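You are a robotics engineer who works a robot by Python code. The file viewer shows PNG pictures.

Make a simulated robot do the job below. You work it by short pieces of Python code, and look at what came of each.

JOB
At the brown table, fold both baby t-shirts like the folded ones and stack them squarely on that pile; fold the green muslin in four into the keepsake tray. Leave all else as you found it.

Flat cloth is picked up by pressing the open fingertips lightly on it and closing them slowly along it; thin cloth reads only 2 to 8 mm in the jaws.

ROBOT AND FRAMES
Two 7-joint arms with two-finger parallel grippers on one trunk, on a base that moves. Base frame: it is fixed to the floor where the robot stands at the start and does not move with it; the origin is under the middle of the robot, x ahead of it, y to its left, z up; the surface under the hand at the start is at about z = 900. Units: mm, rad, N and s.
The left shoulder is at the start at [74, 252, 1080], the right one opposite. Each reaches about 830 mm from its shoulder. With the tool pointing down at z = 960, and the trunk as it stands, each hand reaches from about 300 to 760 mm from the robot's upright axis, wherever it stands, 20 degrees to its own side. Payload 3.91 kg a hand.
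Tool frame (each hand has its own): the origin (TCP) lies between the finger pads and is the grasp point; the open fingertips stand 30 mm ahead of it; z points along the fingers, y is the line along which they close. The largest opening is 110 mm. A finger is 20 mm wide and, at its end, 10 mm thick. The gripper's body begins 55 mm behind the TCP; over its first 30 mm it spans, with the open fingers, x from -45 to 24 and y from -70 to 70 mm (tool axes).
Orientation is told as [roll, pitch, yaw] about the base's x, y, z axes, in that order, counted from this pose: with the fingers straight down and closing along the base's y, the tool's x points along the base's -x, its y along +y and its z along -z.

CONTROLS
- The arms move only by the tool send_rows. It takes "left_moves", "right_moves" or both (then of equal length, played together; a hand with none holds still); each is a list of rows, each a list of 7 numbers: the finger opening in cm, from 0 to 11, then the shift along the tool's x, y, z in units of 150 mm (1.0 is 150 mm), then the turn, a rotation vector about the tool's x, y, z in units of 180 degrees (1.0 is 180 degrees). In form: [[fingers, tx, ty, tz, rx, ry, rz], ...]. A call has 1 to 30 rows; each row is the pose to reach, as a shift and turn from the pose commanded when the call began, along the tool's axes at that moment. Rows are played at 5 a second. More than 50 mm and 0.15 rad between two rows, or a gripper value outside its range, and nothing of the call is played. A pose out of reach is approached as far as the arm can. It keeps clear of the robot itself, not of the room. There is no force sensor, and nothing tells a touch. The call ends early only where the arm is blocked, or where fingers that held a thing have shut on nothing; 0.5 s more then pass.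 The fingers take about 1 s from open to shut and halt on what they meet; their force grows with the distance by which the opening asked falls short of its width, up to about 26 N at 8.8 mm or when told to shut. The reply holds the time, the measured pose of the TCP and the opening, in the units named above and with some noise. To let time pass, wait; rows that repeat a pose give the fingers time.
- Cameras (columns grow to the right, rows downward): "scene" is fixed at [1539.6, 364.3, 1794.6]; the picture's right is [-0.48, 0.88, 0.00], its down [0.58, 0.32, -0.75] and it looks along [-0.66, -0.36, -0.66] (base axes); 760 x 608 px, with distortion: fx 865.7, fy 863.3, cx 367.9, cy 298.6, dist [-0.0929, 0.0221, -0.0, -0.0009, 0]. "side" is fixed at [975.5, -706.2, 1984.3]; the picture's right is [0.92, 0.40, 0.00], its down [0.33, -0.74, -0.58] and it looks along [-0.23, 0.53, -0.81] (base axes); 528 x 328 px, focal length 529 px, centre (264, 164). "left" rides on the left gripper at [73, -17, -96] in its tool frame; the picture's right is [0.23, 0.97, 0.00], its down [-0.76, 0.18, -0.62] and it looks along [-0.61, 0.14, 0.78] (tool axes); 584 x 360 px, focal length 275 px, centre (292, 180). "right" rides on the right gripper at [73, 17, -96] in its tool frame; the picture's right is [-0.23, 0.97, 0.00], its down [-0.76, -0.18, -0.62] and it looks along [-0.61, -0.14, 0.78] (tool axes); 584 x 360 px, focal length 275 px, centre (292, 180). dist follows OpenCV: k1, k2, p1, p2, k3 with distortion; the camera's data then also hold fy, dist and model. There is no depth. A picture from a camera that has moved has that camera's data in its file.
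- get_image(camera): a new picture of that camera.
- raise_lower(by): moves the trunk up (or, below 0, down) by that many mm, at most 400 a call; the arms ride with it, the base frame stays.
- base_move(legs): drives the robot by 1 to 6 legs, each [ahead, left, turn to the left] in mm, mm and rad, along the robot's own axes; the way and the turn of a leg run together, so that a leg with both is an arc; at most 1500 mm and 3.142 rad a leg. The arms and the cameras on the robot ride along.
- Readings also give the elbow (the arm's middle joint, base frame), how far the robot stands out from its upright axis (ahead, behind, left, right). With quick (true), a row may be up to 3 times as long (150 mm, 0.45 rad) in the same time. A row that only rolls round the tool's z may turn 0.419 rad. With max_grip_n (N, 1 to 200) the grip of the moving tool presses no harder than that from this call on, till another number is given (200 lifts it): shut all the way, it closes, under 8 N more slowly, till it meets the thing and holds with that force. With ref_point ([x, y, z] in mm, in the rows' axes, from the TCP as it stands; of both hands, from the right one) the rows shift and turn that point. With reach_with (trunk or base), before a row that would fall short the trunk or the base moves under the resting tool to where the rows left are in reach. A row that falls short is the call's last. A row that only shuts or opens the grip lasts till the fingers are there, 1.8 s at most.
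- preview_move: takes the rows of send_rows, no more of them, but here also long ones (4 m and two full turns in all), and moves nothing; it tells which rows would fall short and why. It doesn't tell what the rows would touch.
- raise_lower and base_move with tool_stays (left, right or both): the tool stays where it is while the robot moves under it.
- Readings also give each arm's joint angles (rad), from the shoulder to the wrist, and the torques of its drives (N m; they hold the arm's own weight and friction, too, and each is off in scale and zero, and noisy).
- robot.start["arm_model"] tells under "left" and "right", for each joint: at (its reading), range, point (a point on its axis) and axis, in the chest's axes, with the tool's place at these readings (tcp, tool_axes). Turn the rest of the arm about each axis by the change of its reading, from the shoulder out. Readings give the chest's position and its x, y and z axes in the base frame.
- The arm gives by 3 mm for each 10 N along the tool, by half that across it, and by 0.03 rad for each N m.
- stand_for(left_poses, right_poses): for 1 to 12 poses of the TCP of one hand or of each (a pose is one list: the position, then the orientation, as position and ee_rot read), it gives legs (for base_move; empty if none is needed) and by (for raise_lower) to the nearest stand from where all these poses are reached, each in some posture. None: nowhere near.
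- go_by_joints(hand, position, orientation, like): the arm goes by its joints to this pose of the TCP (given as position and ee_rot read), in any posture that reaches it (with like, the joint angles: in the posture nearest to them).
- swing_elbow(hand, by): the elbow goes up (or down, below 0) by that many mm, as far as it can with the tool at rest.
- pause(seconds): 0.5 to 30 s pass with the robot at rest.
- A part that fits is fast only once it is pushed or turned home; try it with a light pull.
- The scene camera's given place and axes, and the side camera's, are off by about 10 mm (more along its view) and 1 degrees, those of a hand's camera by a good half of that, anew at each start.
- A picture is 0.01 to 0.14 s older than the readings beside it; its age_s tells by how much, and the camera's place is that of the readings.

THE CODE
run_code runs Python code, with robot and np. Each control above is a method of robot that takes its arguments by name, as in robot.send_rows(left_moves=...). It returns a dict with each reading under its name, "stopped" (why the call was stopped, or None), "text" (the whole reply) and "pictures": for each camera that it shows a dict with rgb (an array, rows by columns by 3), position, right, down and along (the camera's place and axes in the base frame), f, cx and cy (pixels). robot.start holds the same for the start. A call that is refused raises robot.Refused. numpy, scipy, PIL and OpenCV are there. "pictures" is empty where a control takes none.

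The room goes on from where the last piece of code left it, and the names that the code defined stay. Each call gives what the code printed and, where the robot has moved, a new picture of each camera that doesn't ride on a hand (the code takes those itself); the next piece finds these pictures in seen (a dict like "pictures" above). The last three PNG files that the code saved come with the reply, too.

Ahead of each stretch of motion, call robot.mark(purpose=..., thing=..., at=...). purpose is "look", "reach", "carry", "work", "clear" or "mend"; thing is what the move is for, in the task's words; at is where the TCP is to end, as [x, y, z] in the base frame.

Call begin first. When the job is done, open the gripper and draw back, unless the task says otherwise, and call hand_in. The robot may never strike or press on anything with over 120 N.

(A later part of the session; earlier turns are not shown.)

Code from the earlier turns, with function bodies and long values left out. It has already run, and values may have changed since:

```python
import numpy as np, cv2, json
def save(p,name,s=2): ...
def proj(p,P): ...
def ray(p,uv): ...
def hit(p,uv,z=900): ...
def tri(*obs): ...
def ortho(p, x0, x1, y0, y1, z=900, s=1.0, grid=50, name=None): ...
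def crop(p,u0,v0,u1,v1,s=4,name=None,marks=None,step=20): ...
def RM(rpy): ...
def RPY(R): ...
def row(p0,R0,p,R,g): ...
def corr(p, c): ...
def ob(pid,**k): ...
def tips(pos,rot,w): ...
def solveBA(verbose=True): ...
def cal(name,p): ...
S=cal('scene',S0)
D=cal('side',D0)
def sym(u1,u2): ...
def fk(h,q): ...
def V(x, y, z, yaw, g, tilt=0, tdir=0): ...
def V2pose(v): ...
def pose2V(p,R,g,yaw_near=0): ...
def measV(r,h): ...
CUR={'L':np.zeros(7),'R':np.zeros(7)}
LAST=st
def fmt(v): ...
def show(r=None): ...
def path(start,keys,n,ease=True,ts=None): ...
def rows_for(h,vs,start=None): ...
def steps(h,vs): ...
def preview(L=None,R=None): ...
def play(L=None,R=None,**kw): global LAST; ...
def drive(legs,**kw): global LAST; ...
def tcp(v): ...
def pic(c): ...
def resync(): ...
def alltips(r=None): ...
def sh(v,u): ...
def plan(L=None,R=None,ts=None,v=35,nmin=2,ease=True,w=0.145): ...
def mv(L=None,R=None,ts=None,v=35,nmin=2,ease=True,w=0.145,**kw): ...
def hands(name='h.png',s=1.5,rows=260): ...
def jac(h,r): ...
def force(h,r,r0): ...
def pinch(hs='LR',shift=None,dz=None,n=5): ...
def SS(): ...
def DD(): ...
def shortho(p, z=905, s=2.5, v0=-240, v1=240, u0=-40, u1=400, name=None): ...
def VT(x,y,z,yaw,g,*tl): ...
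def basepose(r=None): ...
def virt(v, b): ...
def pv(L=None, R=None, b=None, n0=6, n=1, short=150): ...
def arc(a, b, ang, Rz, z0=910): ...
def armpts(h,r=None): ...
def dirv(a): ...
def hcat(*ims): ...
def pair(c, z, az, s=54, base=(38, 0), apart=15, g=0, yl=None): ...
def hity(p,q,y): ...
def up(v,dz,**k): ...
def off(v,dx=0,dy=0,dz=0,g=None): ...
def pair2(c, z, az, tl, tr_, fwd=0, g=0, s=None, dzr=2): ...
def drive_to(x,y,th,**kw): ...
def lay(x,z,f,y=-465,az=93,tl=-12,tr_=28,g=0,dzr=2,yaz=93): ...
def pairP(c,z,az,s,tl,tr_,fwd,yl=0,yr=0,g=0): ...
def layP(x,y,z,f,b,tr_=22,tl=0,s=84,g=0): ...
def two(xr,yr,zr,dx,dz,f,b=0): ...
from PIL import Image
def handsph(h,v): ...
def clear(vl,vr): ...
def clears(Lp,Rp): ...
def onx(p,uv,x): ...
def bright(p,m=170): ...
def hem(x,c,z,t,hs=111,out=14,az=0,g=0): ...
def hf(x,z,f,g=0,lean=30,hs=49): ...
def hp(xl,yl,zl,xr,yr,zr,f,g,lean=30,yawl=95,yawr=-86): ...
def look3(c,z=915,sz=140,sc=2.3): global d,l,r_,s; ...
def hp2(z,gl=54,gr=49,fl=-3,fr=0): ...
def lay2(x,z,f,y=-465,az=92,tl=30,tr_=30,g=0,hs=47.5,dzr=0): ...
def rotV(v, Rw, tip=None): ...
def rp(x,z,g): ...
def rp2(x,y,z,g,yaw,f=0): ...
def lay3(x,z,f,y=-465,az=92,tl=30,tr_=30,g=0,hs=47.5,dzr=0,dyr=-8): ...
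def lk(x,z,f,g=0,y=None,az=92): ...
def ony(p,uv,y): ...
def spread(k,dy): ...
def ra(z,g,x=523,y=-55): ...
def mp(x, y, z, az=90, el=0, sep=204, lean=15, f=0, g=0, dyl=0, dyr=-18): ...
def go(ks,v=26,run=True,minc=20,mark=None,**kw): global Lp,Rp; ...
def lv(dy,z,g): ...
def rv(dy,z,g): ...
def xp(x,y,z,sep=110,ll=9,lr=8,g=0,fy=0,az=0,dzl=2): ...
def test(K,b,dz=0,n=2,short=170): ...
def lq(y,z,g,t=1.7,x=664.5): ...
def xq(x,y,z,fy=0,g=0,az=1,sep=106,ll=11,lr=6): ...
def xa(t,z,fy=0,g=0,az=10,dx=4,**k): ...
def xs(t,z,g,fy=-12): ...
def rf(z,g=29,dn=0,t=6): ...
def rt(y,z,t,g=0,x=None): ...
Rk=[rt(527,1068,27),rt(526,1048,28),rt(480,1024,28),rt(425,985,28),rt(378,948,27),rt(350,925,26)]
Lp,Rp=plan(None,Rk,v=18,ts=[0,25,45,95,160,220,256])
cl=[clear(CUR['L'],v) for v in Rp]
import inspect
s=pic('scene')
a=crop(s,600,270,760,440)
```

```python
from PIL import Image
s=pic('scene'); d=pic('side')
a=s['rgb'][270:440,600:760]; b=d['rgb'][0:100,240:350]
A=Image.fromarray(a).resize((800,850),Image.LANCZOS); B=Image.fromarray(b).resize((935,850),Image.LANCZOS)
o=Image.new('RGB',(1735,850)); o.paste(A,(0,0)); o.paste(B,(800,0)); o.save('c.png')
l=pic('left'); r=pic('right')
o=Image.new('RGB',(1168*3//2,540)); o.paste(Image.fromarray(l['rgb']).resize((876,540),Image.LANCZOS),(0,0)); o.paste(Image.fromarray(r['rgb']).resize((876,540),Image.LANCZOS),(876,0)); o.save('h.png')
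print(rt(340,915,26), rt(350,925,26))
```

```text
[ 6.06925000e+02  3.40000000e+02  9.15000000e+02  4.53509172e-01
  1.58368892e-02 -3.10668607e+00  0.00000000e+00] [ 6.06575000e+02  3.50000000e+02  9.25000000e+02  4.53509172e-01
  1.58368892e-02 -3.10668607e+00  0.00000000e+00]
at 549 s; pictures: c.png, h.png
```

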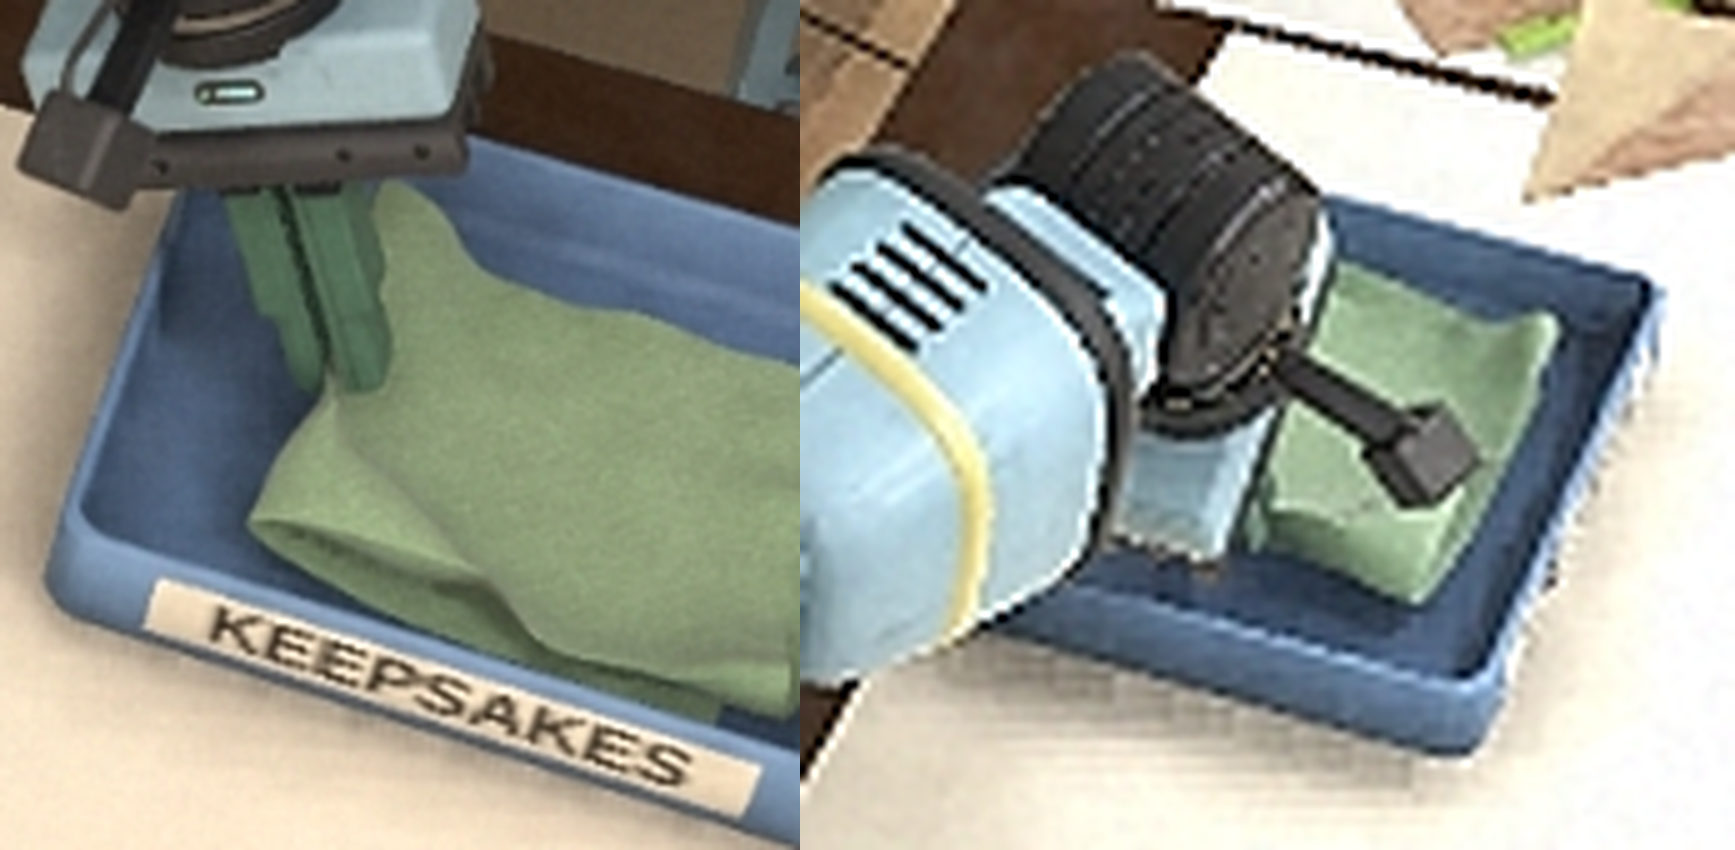

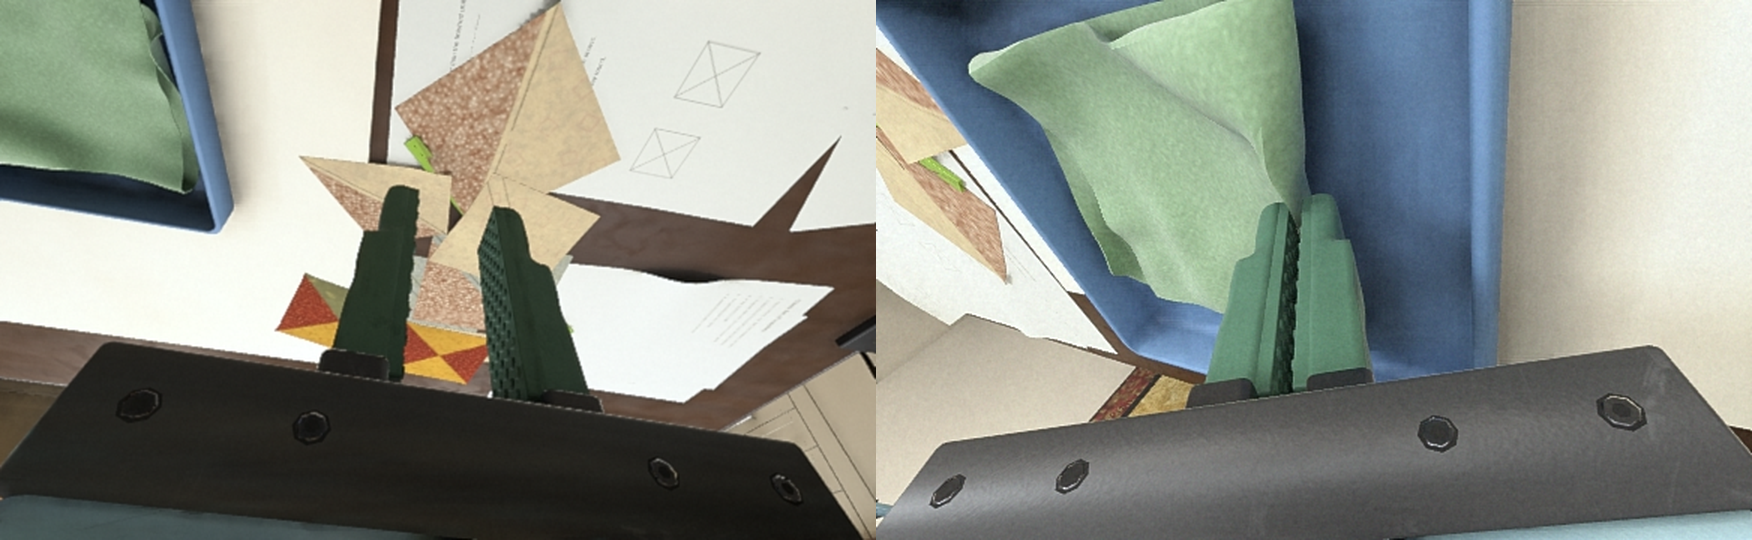

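```python
k=rt(333,916,26)
robot.mark(purpose='carry',thing='green muslin into the keepsake tray',at=[float(x) for x in tcp(k)])
r0=LAST
Lp,Rp=plan(None,[k],v=30)
print(len(Rp)); print(preview(None,Rp))
play(None,Rp)
show()
try: print(force('R',LAST,r0))
except Exception as e: print(e)
def views():
    s=pic('scene'); d=pic('side')
    a=s['rgb'][270:440,600:760]; b=d['rgb'][0:100,240:350]
    A=Image.fromarray(a).resize((800,850),Image.LANCZOS); B=Image.fromarray(b).resize((935,850),Image.LANCZOS)
    o=Image.new('RGB',(1735,850)); o.paste(A,(0,0)); o.paste(B,(800,0)); o.save('c.png')
    l=pic('left'); r=pic('right')
    o=Image.new('RGB',(1168*3//2,540)); o.paste(Image.fromarray(l['rgb']).resize((876,540),Image.LANCZOS),(0,0)); o.paste(Image.fromarray(r['rgb']).resize((876,540),Image.LANCZOS),(876,0)); o.save('h.png')
    return s,d,l,r
s,d,l,r=views()
```

```text
2
R max step [9.622 0.   ]
every row is in reach
True
t 550.5 stopped None base [123.0, 389.3, 0.004] chest [180.6, 388.9, 1087.8]
  L tip(523.0,668.1,1081.2) yaw 0.1 tilt 7.5@-3 g 23.9 err [-0.  -0.8  0.3] q [2.6, 1.06, -1.38, 2.1, -1.15, 1.9, -2.01] tq [12.63, -5.11, 6.88, -3.03, -0.28, 0.12, 0.01]
  R tip(607.0,330.6,916.7) yaw -178.2 tilt 25.6@92 g 2.9 err [-0.2 -2.4  0.7] q [2.26, 0.65, -1.64, 1.88, -1.28, 1.14, 1.15] tq [15.13, 0.88, 8.36, -1.1, 0.29, -0.08, 0.01]
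[0.1 2.2 2.8]
at 551 s; pictures: scene, side, c.png, h.png
```

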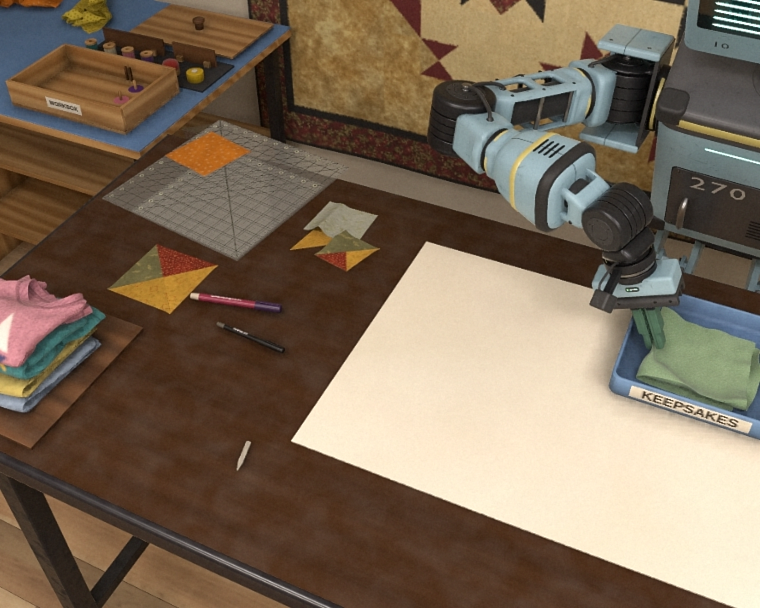

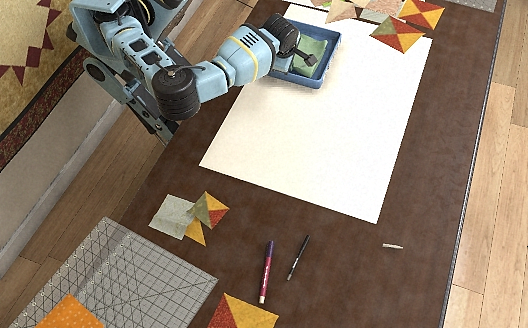

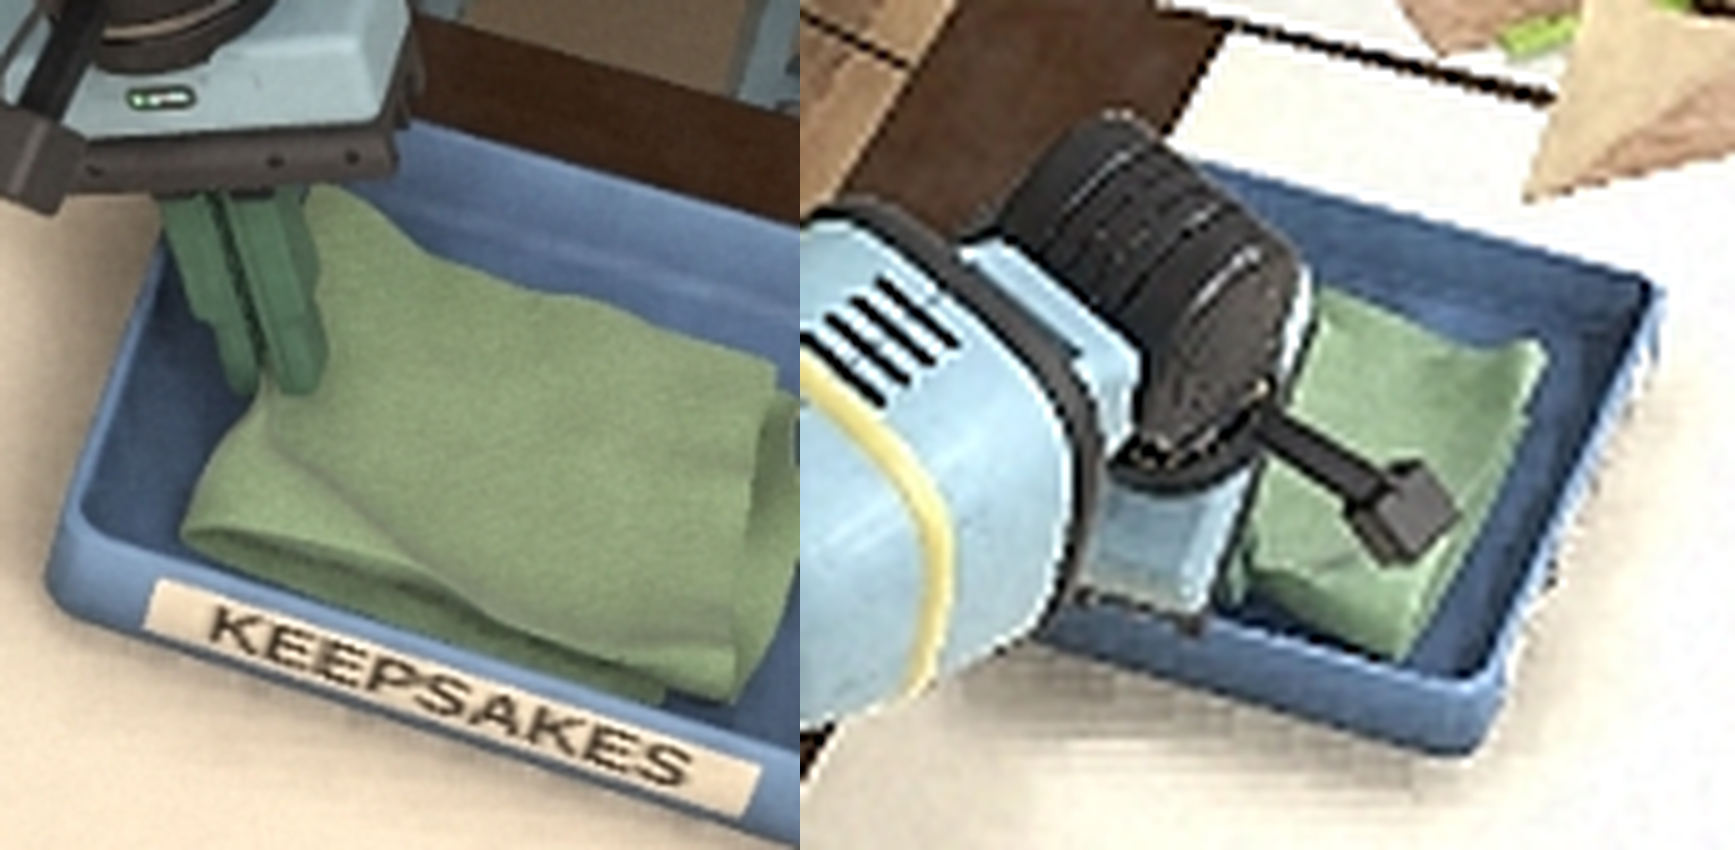

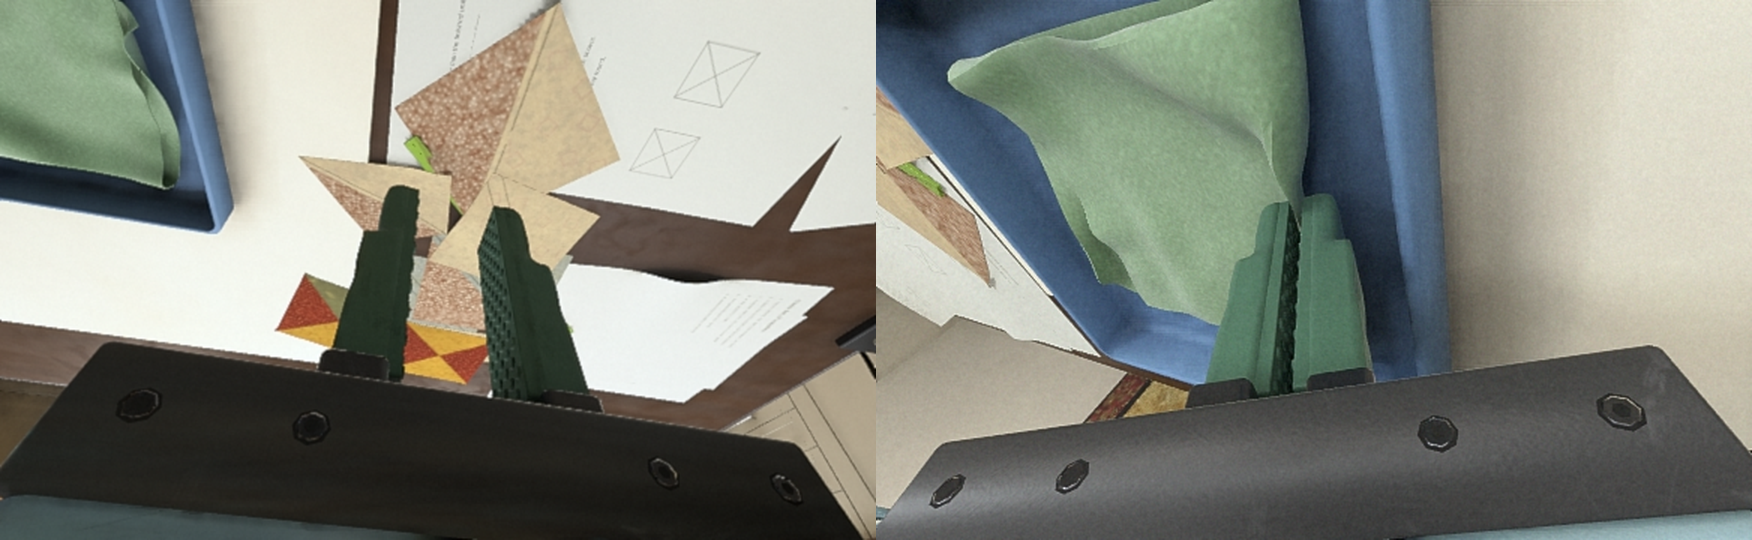

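```python
k0=rt(334,917,26,g=16)
k1=rt(333,945,24,g=20)
k2=rt(325,1060,12,g=40,x=575)
robot.mark(purpose='clear',thing='green muslin',at=[float(x) for x in tcp(k2)])
Lp,Rp=plan(None,[k0],v=30)
print(len(Rp)); play(None,Rp)
show()
Lp,Rp=plan(None,[k1,k2],v=110)
print(len(Rp)); print(preview(None,Rp))
play(None,Rp)
show()
s,d,l,r=views()
```

```text
2
t 551.5 stopped None base [123.0, 389.3, 0.004] chest [180.7, 388.7, 1087.7]
  L tip(523.0,667.9,1081.2) yaw 0.1 tilt 7.5@-3 g 23.9 err [-0.  -1.   0.3] q [2.6, 1.06, -1.38, 2.1, -1.15, 1.9, -2.01] tq [12.24, -4.6, 6.91, -3.32, -0.26, 0.12, 0.04]
  R tip(607.5,331.5,917.3) yaw -178.2 tilt 25.6@92 g 16.0 err [ 0.4 -2.5  0.3] q [2.26, 0.65, -1.64, 1.88, -1.28, 1.14, 1.15] tq [16.72, 0.22, 9.6, -0.9, 0.32, -0.38, 0.07]
2
R max step [76.35  0.14]
every row is in reach
True
Traceback (most recent call last):
  File "code250", line 10, in <module>
    play(None,Rp)
    ~~~~^^^^^^^^^
  File "code7", line 55, in play
    a,b=steps(h,vs); assert len(vs)==n and (kw.get('quick') or (a<=50 and b<=0.15)),(h,a,b,len(vs),n)
                            ^^^^^^^^^^^^^^^^^^^^^^^^^^^^^^^^^^^^^^^^^^^^^^^^^^^^^^^
AssertionError: ('R', np.float64(76.34966687087342), 0.1396527864971047, 2, 2)
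at 552 s; pictures: scene, side
```

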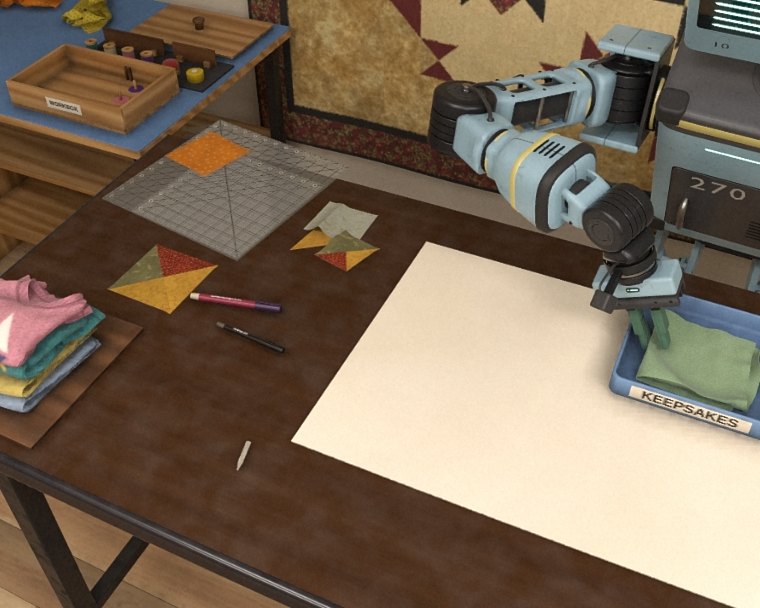

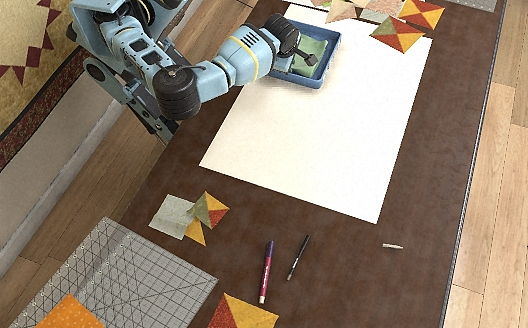

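```python
Lp,Rp=plan(None,[k1,k2],v=22)
print(len(Rp)); print(preview(None,Rp))
play(None,Rp)
show()
s,d,l,r=views()
```

```text
9
R max step [20.686  0.035]
every row is in reach
True
t 554.0 stopped None base [123.0, 389.3, 0.004] chest [180.7, 388.7, 1088.1]
  L tip(523.1,668.0,1081.1) yaw 0.1 tilt 7.4@-3 g 23.9 err [ 0.  -0.9  0.3] q [2.6, 1.06, -1.38, 2.1, -1.15, 1.89, -2.01] tq [12.28, -4.55, 6.81, -3.59, -0.16, 0.11, -0.07]
  R tip(574.1,323.5,1060.9) yaw -178.1 tilt 11.6@93 g 41.0 err [-0.9 -1.5  0.9] q [2.58, 0.52, -1.54, 1.77, -1.06, 1.54, 1.27] tq [15.59, 0.9, 8.3, -2.36, 0.12, -0.28, 0.09]
at 554 s; pictures: scene, side, c.png, h.png
```

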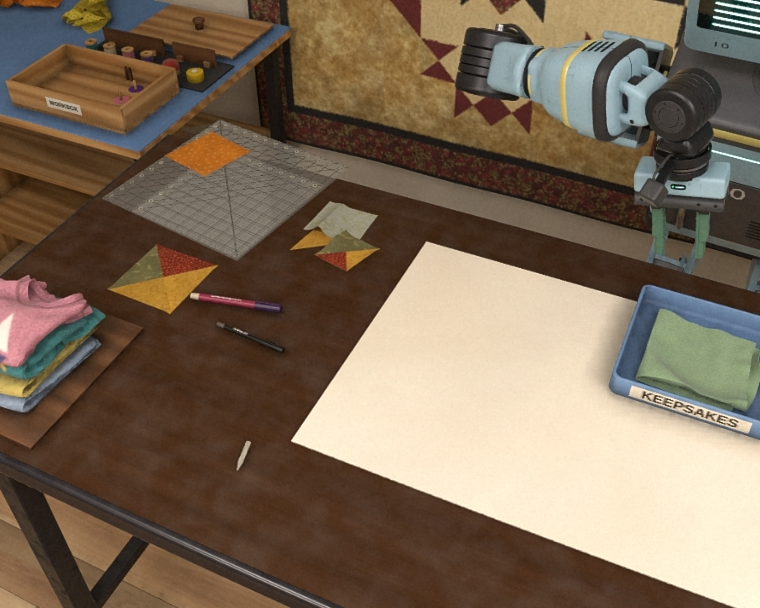

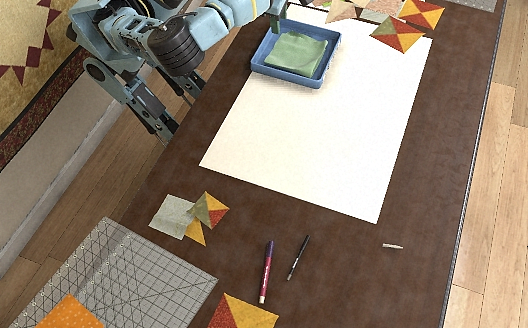

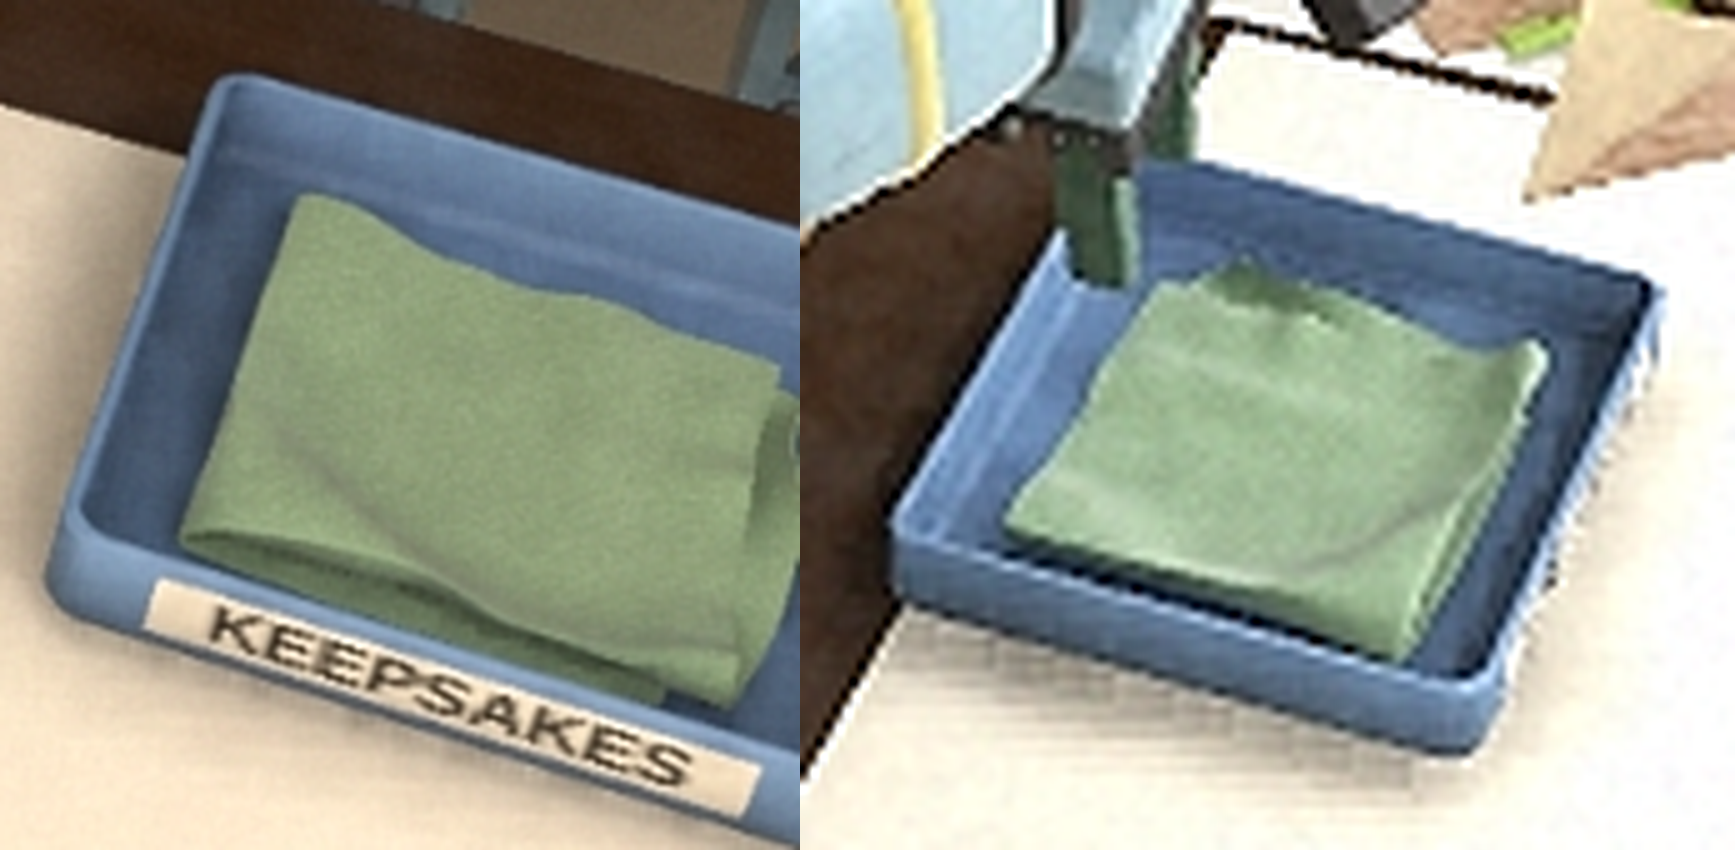

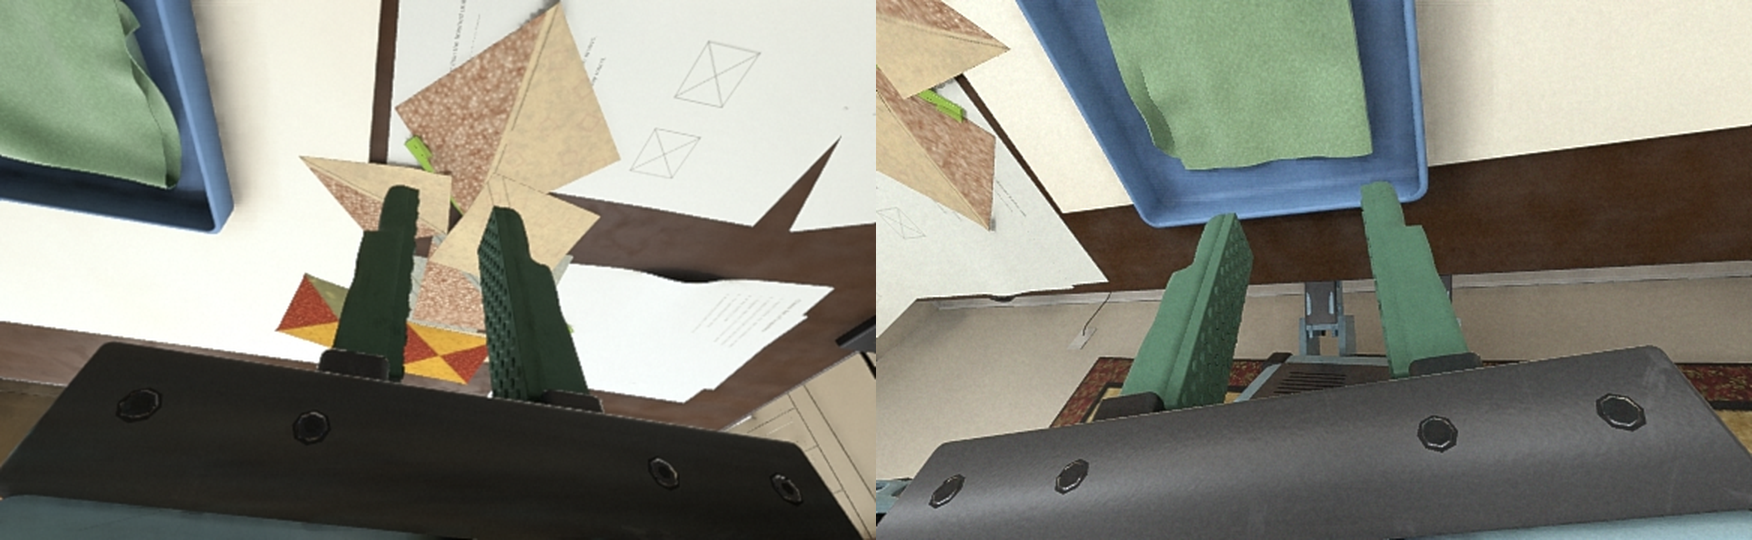

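```python
s=pic('scene'); d=pic('side')
o=Image.new('RGB',(1520,608+473)); o.paste(Image.fromarray(S['rgb']),(0,0)); o.paste(Image.fromarray(s['rgb']),(760,0))
o.paste(Image.fromarray(D['rgb']).resize((760,473),Image.LANCZOS),(0,608)); o.paste(Image.fromarray(d['rgb']).resize((760,473),Image.LANCZOS),(760,608)); o.save('cmp.png')
o=Image.new('RGB',(1500,1000)); o.paste(Image.fromarray(S['rgb'][255:455,0:150]).resize((750,1000),Image.LANCZOS),(0,0)); o.paste(Image.fromarray(s['rgb'][255:455,0:150]).resize((750,1000),Image.LANCZOS),(750,0)); o.save('pile.png')
try:
    ortho(d,480,740,270,530,z=912,s=3,grid=20,name='o.png')
except Exception as e: print(e)
```

```text
at 554 s; pictures: cmp.png, pile.png, o.png
```

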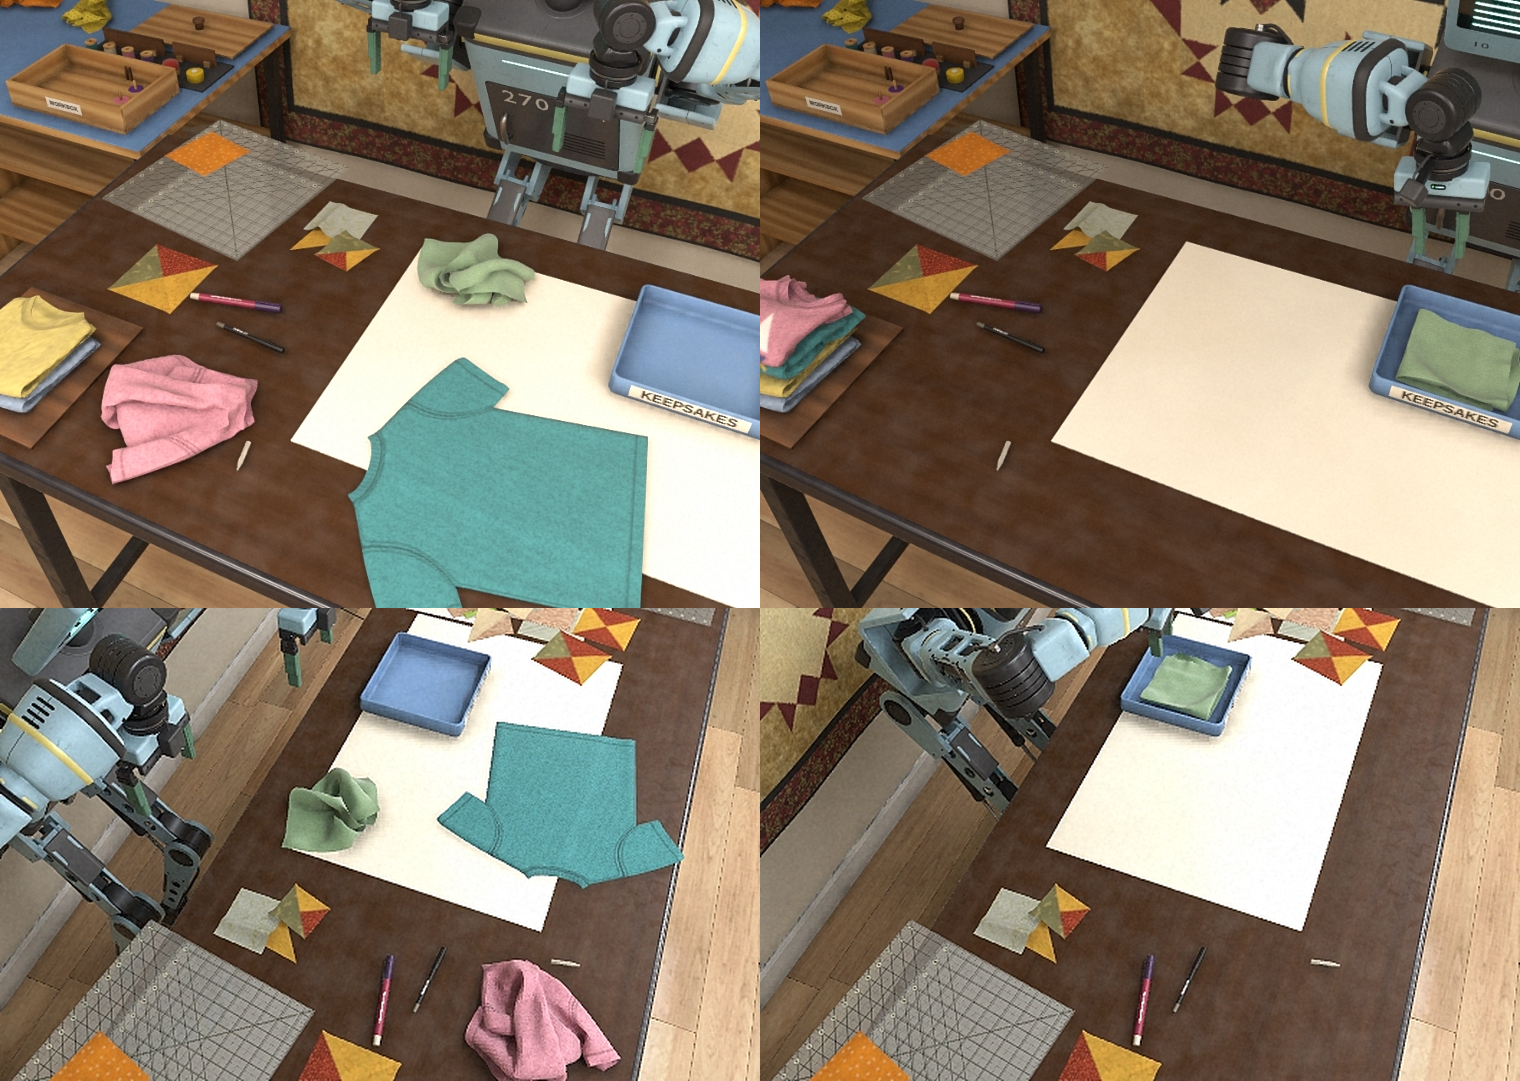

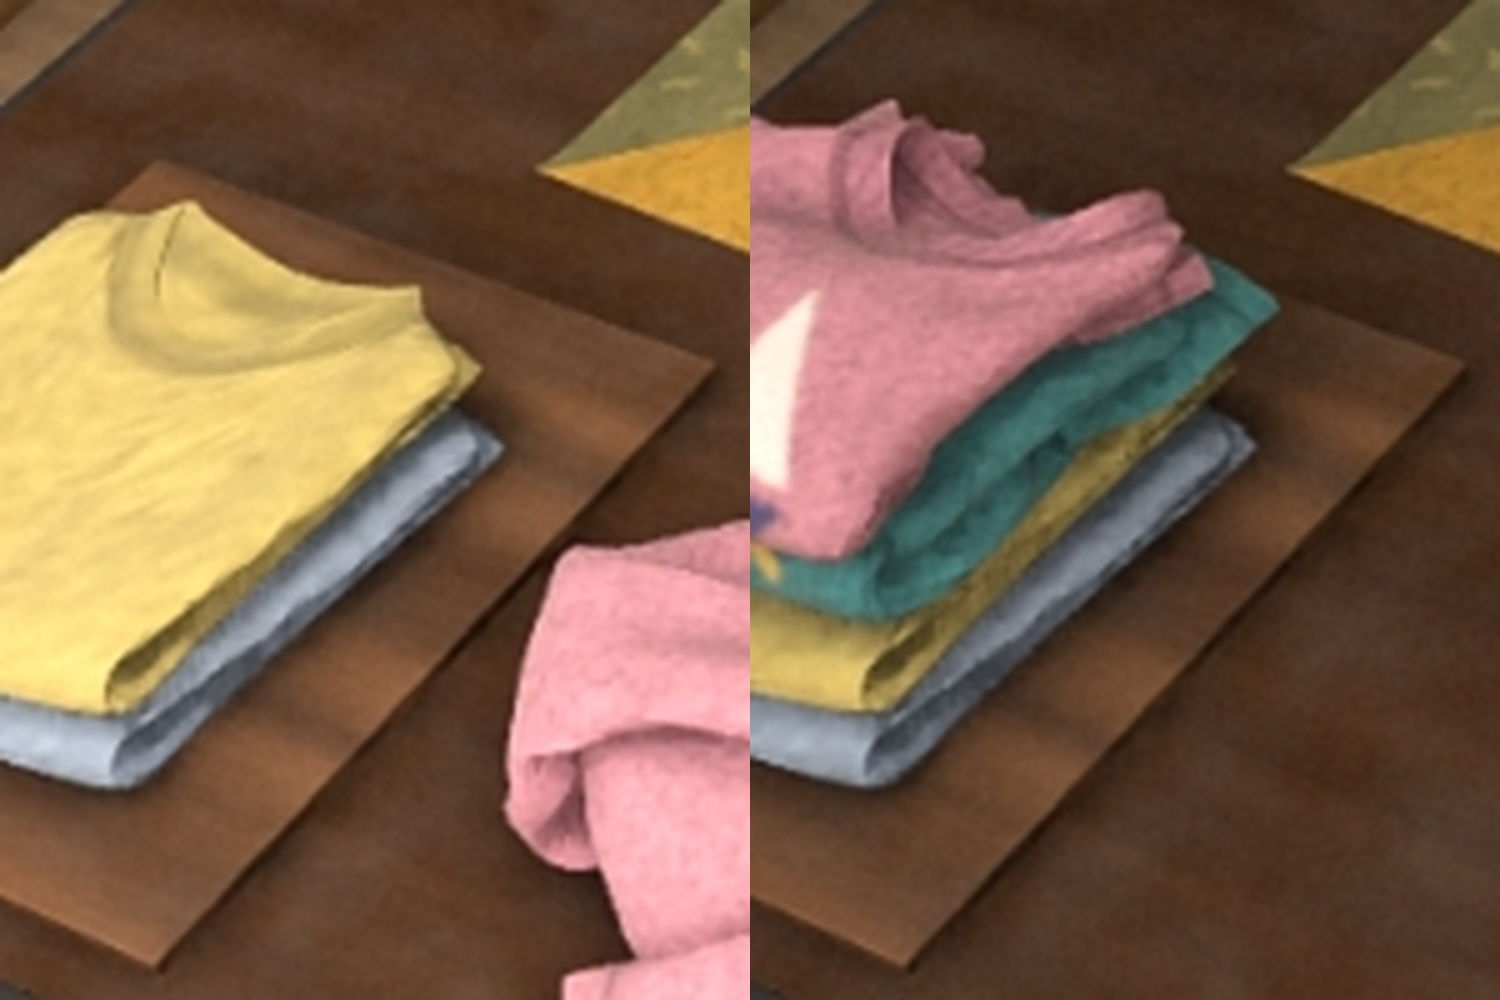

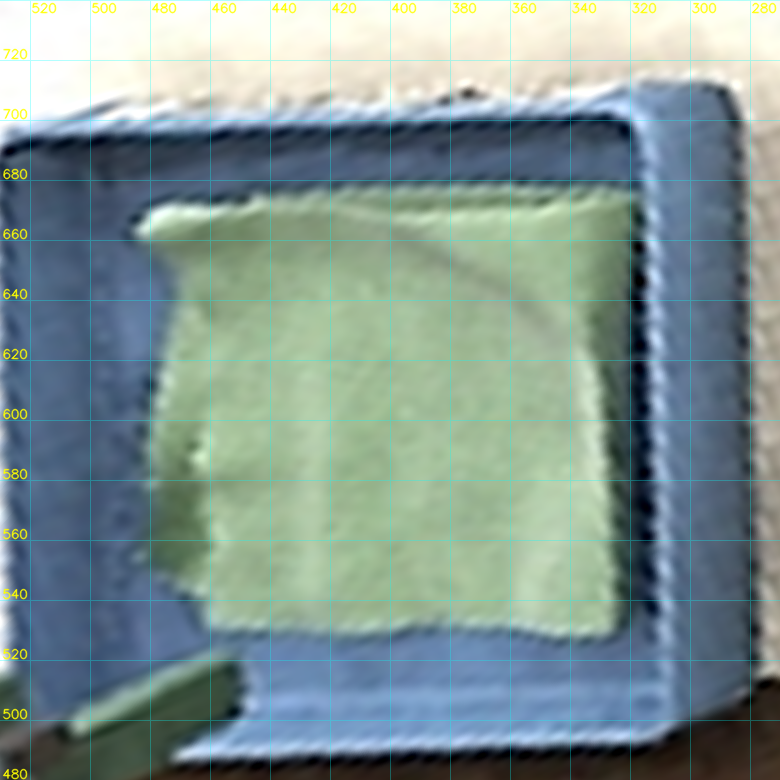

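Request:
hand_in()

```text
Handed in.
```

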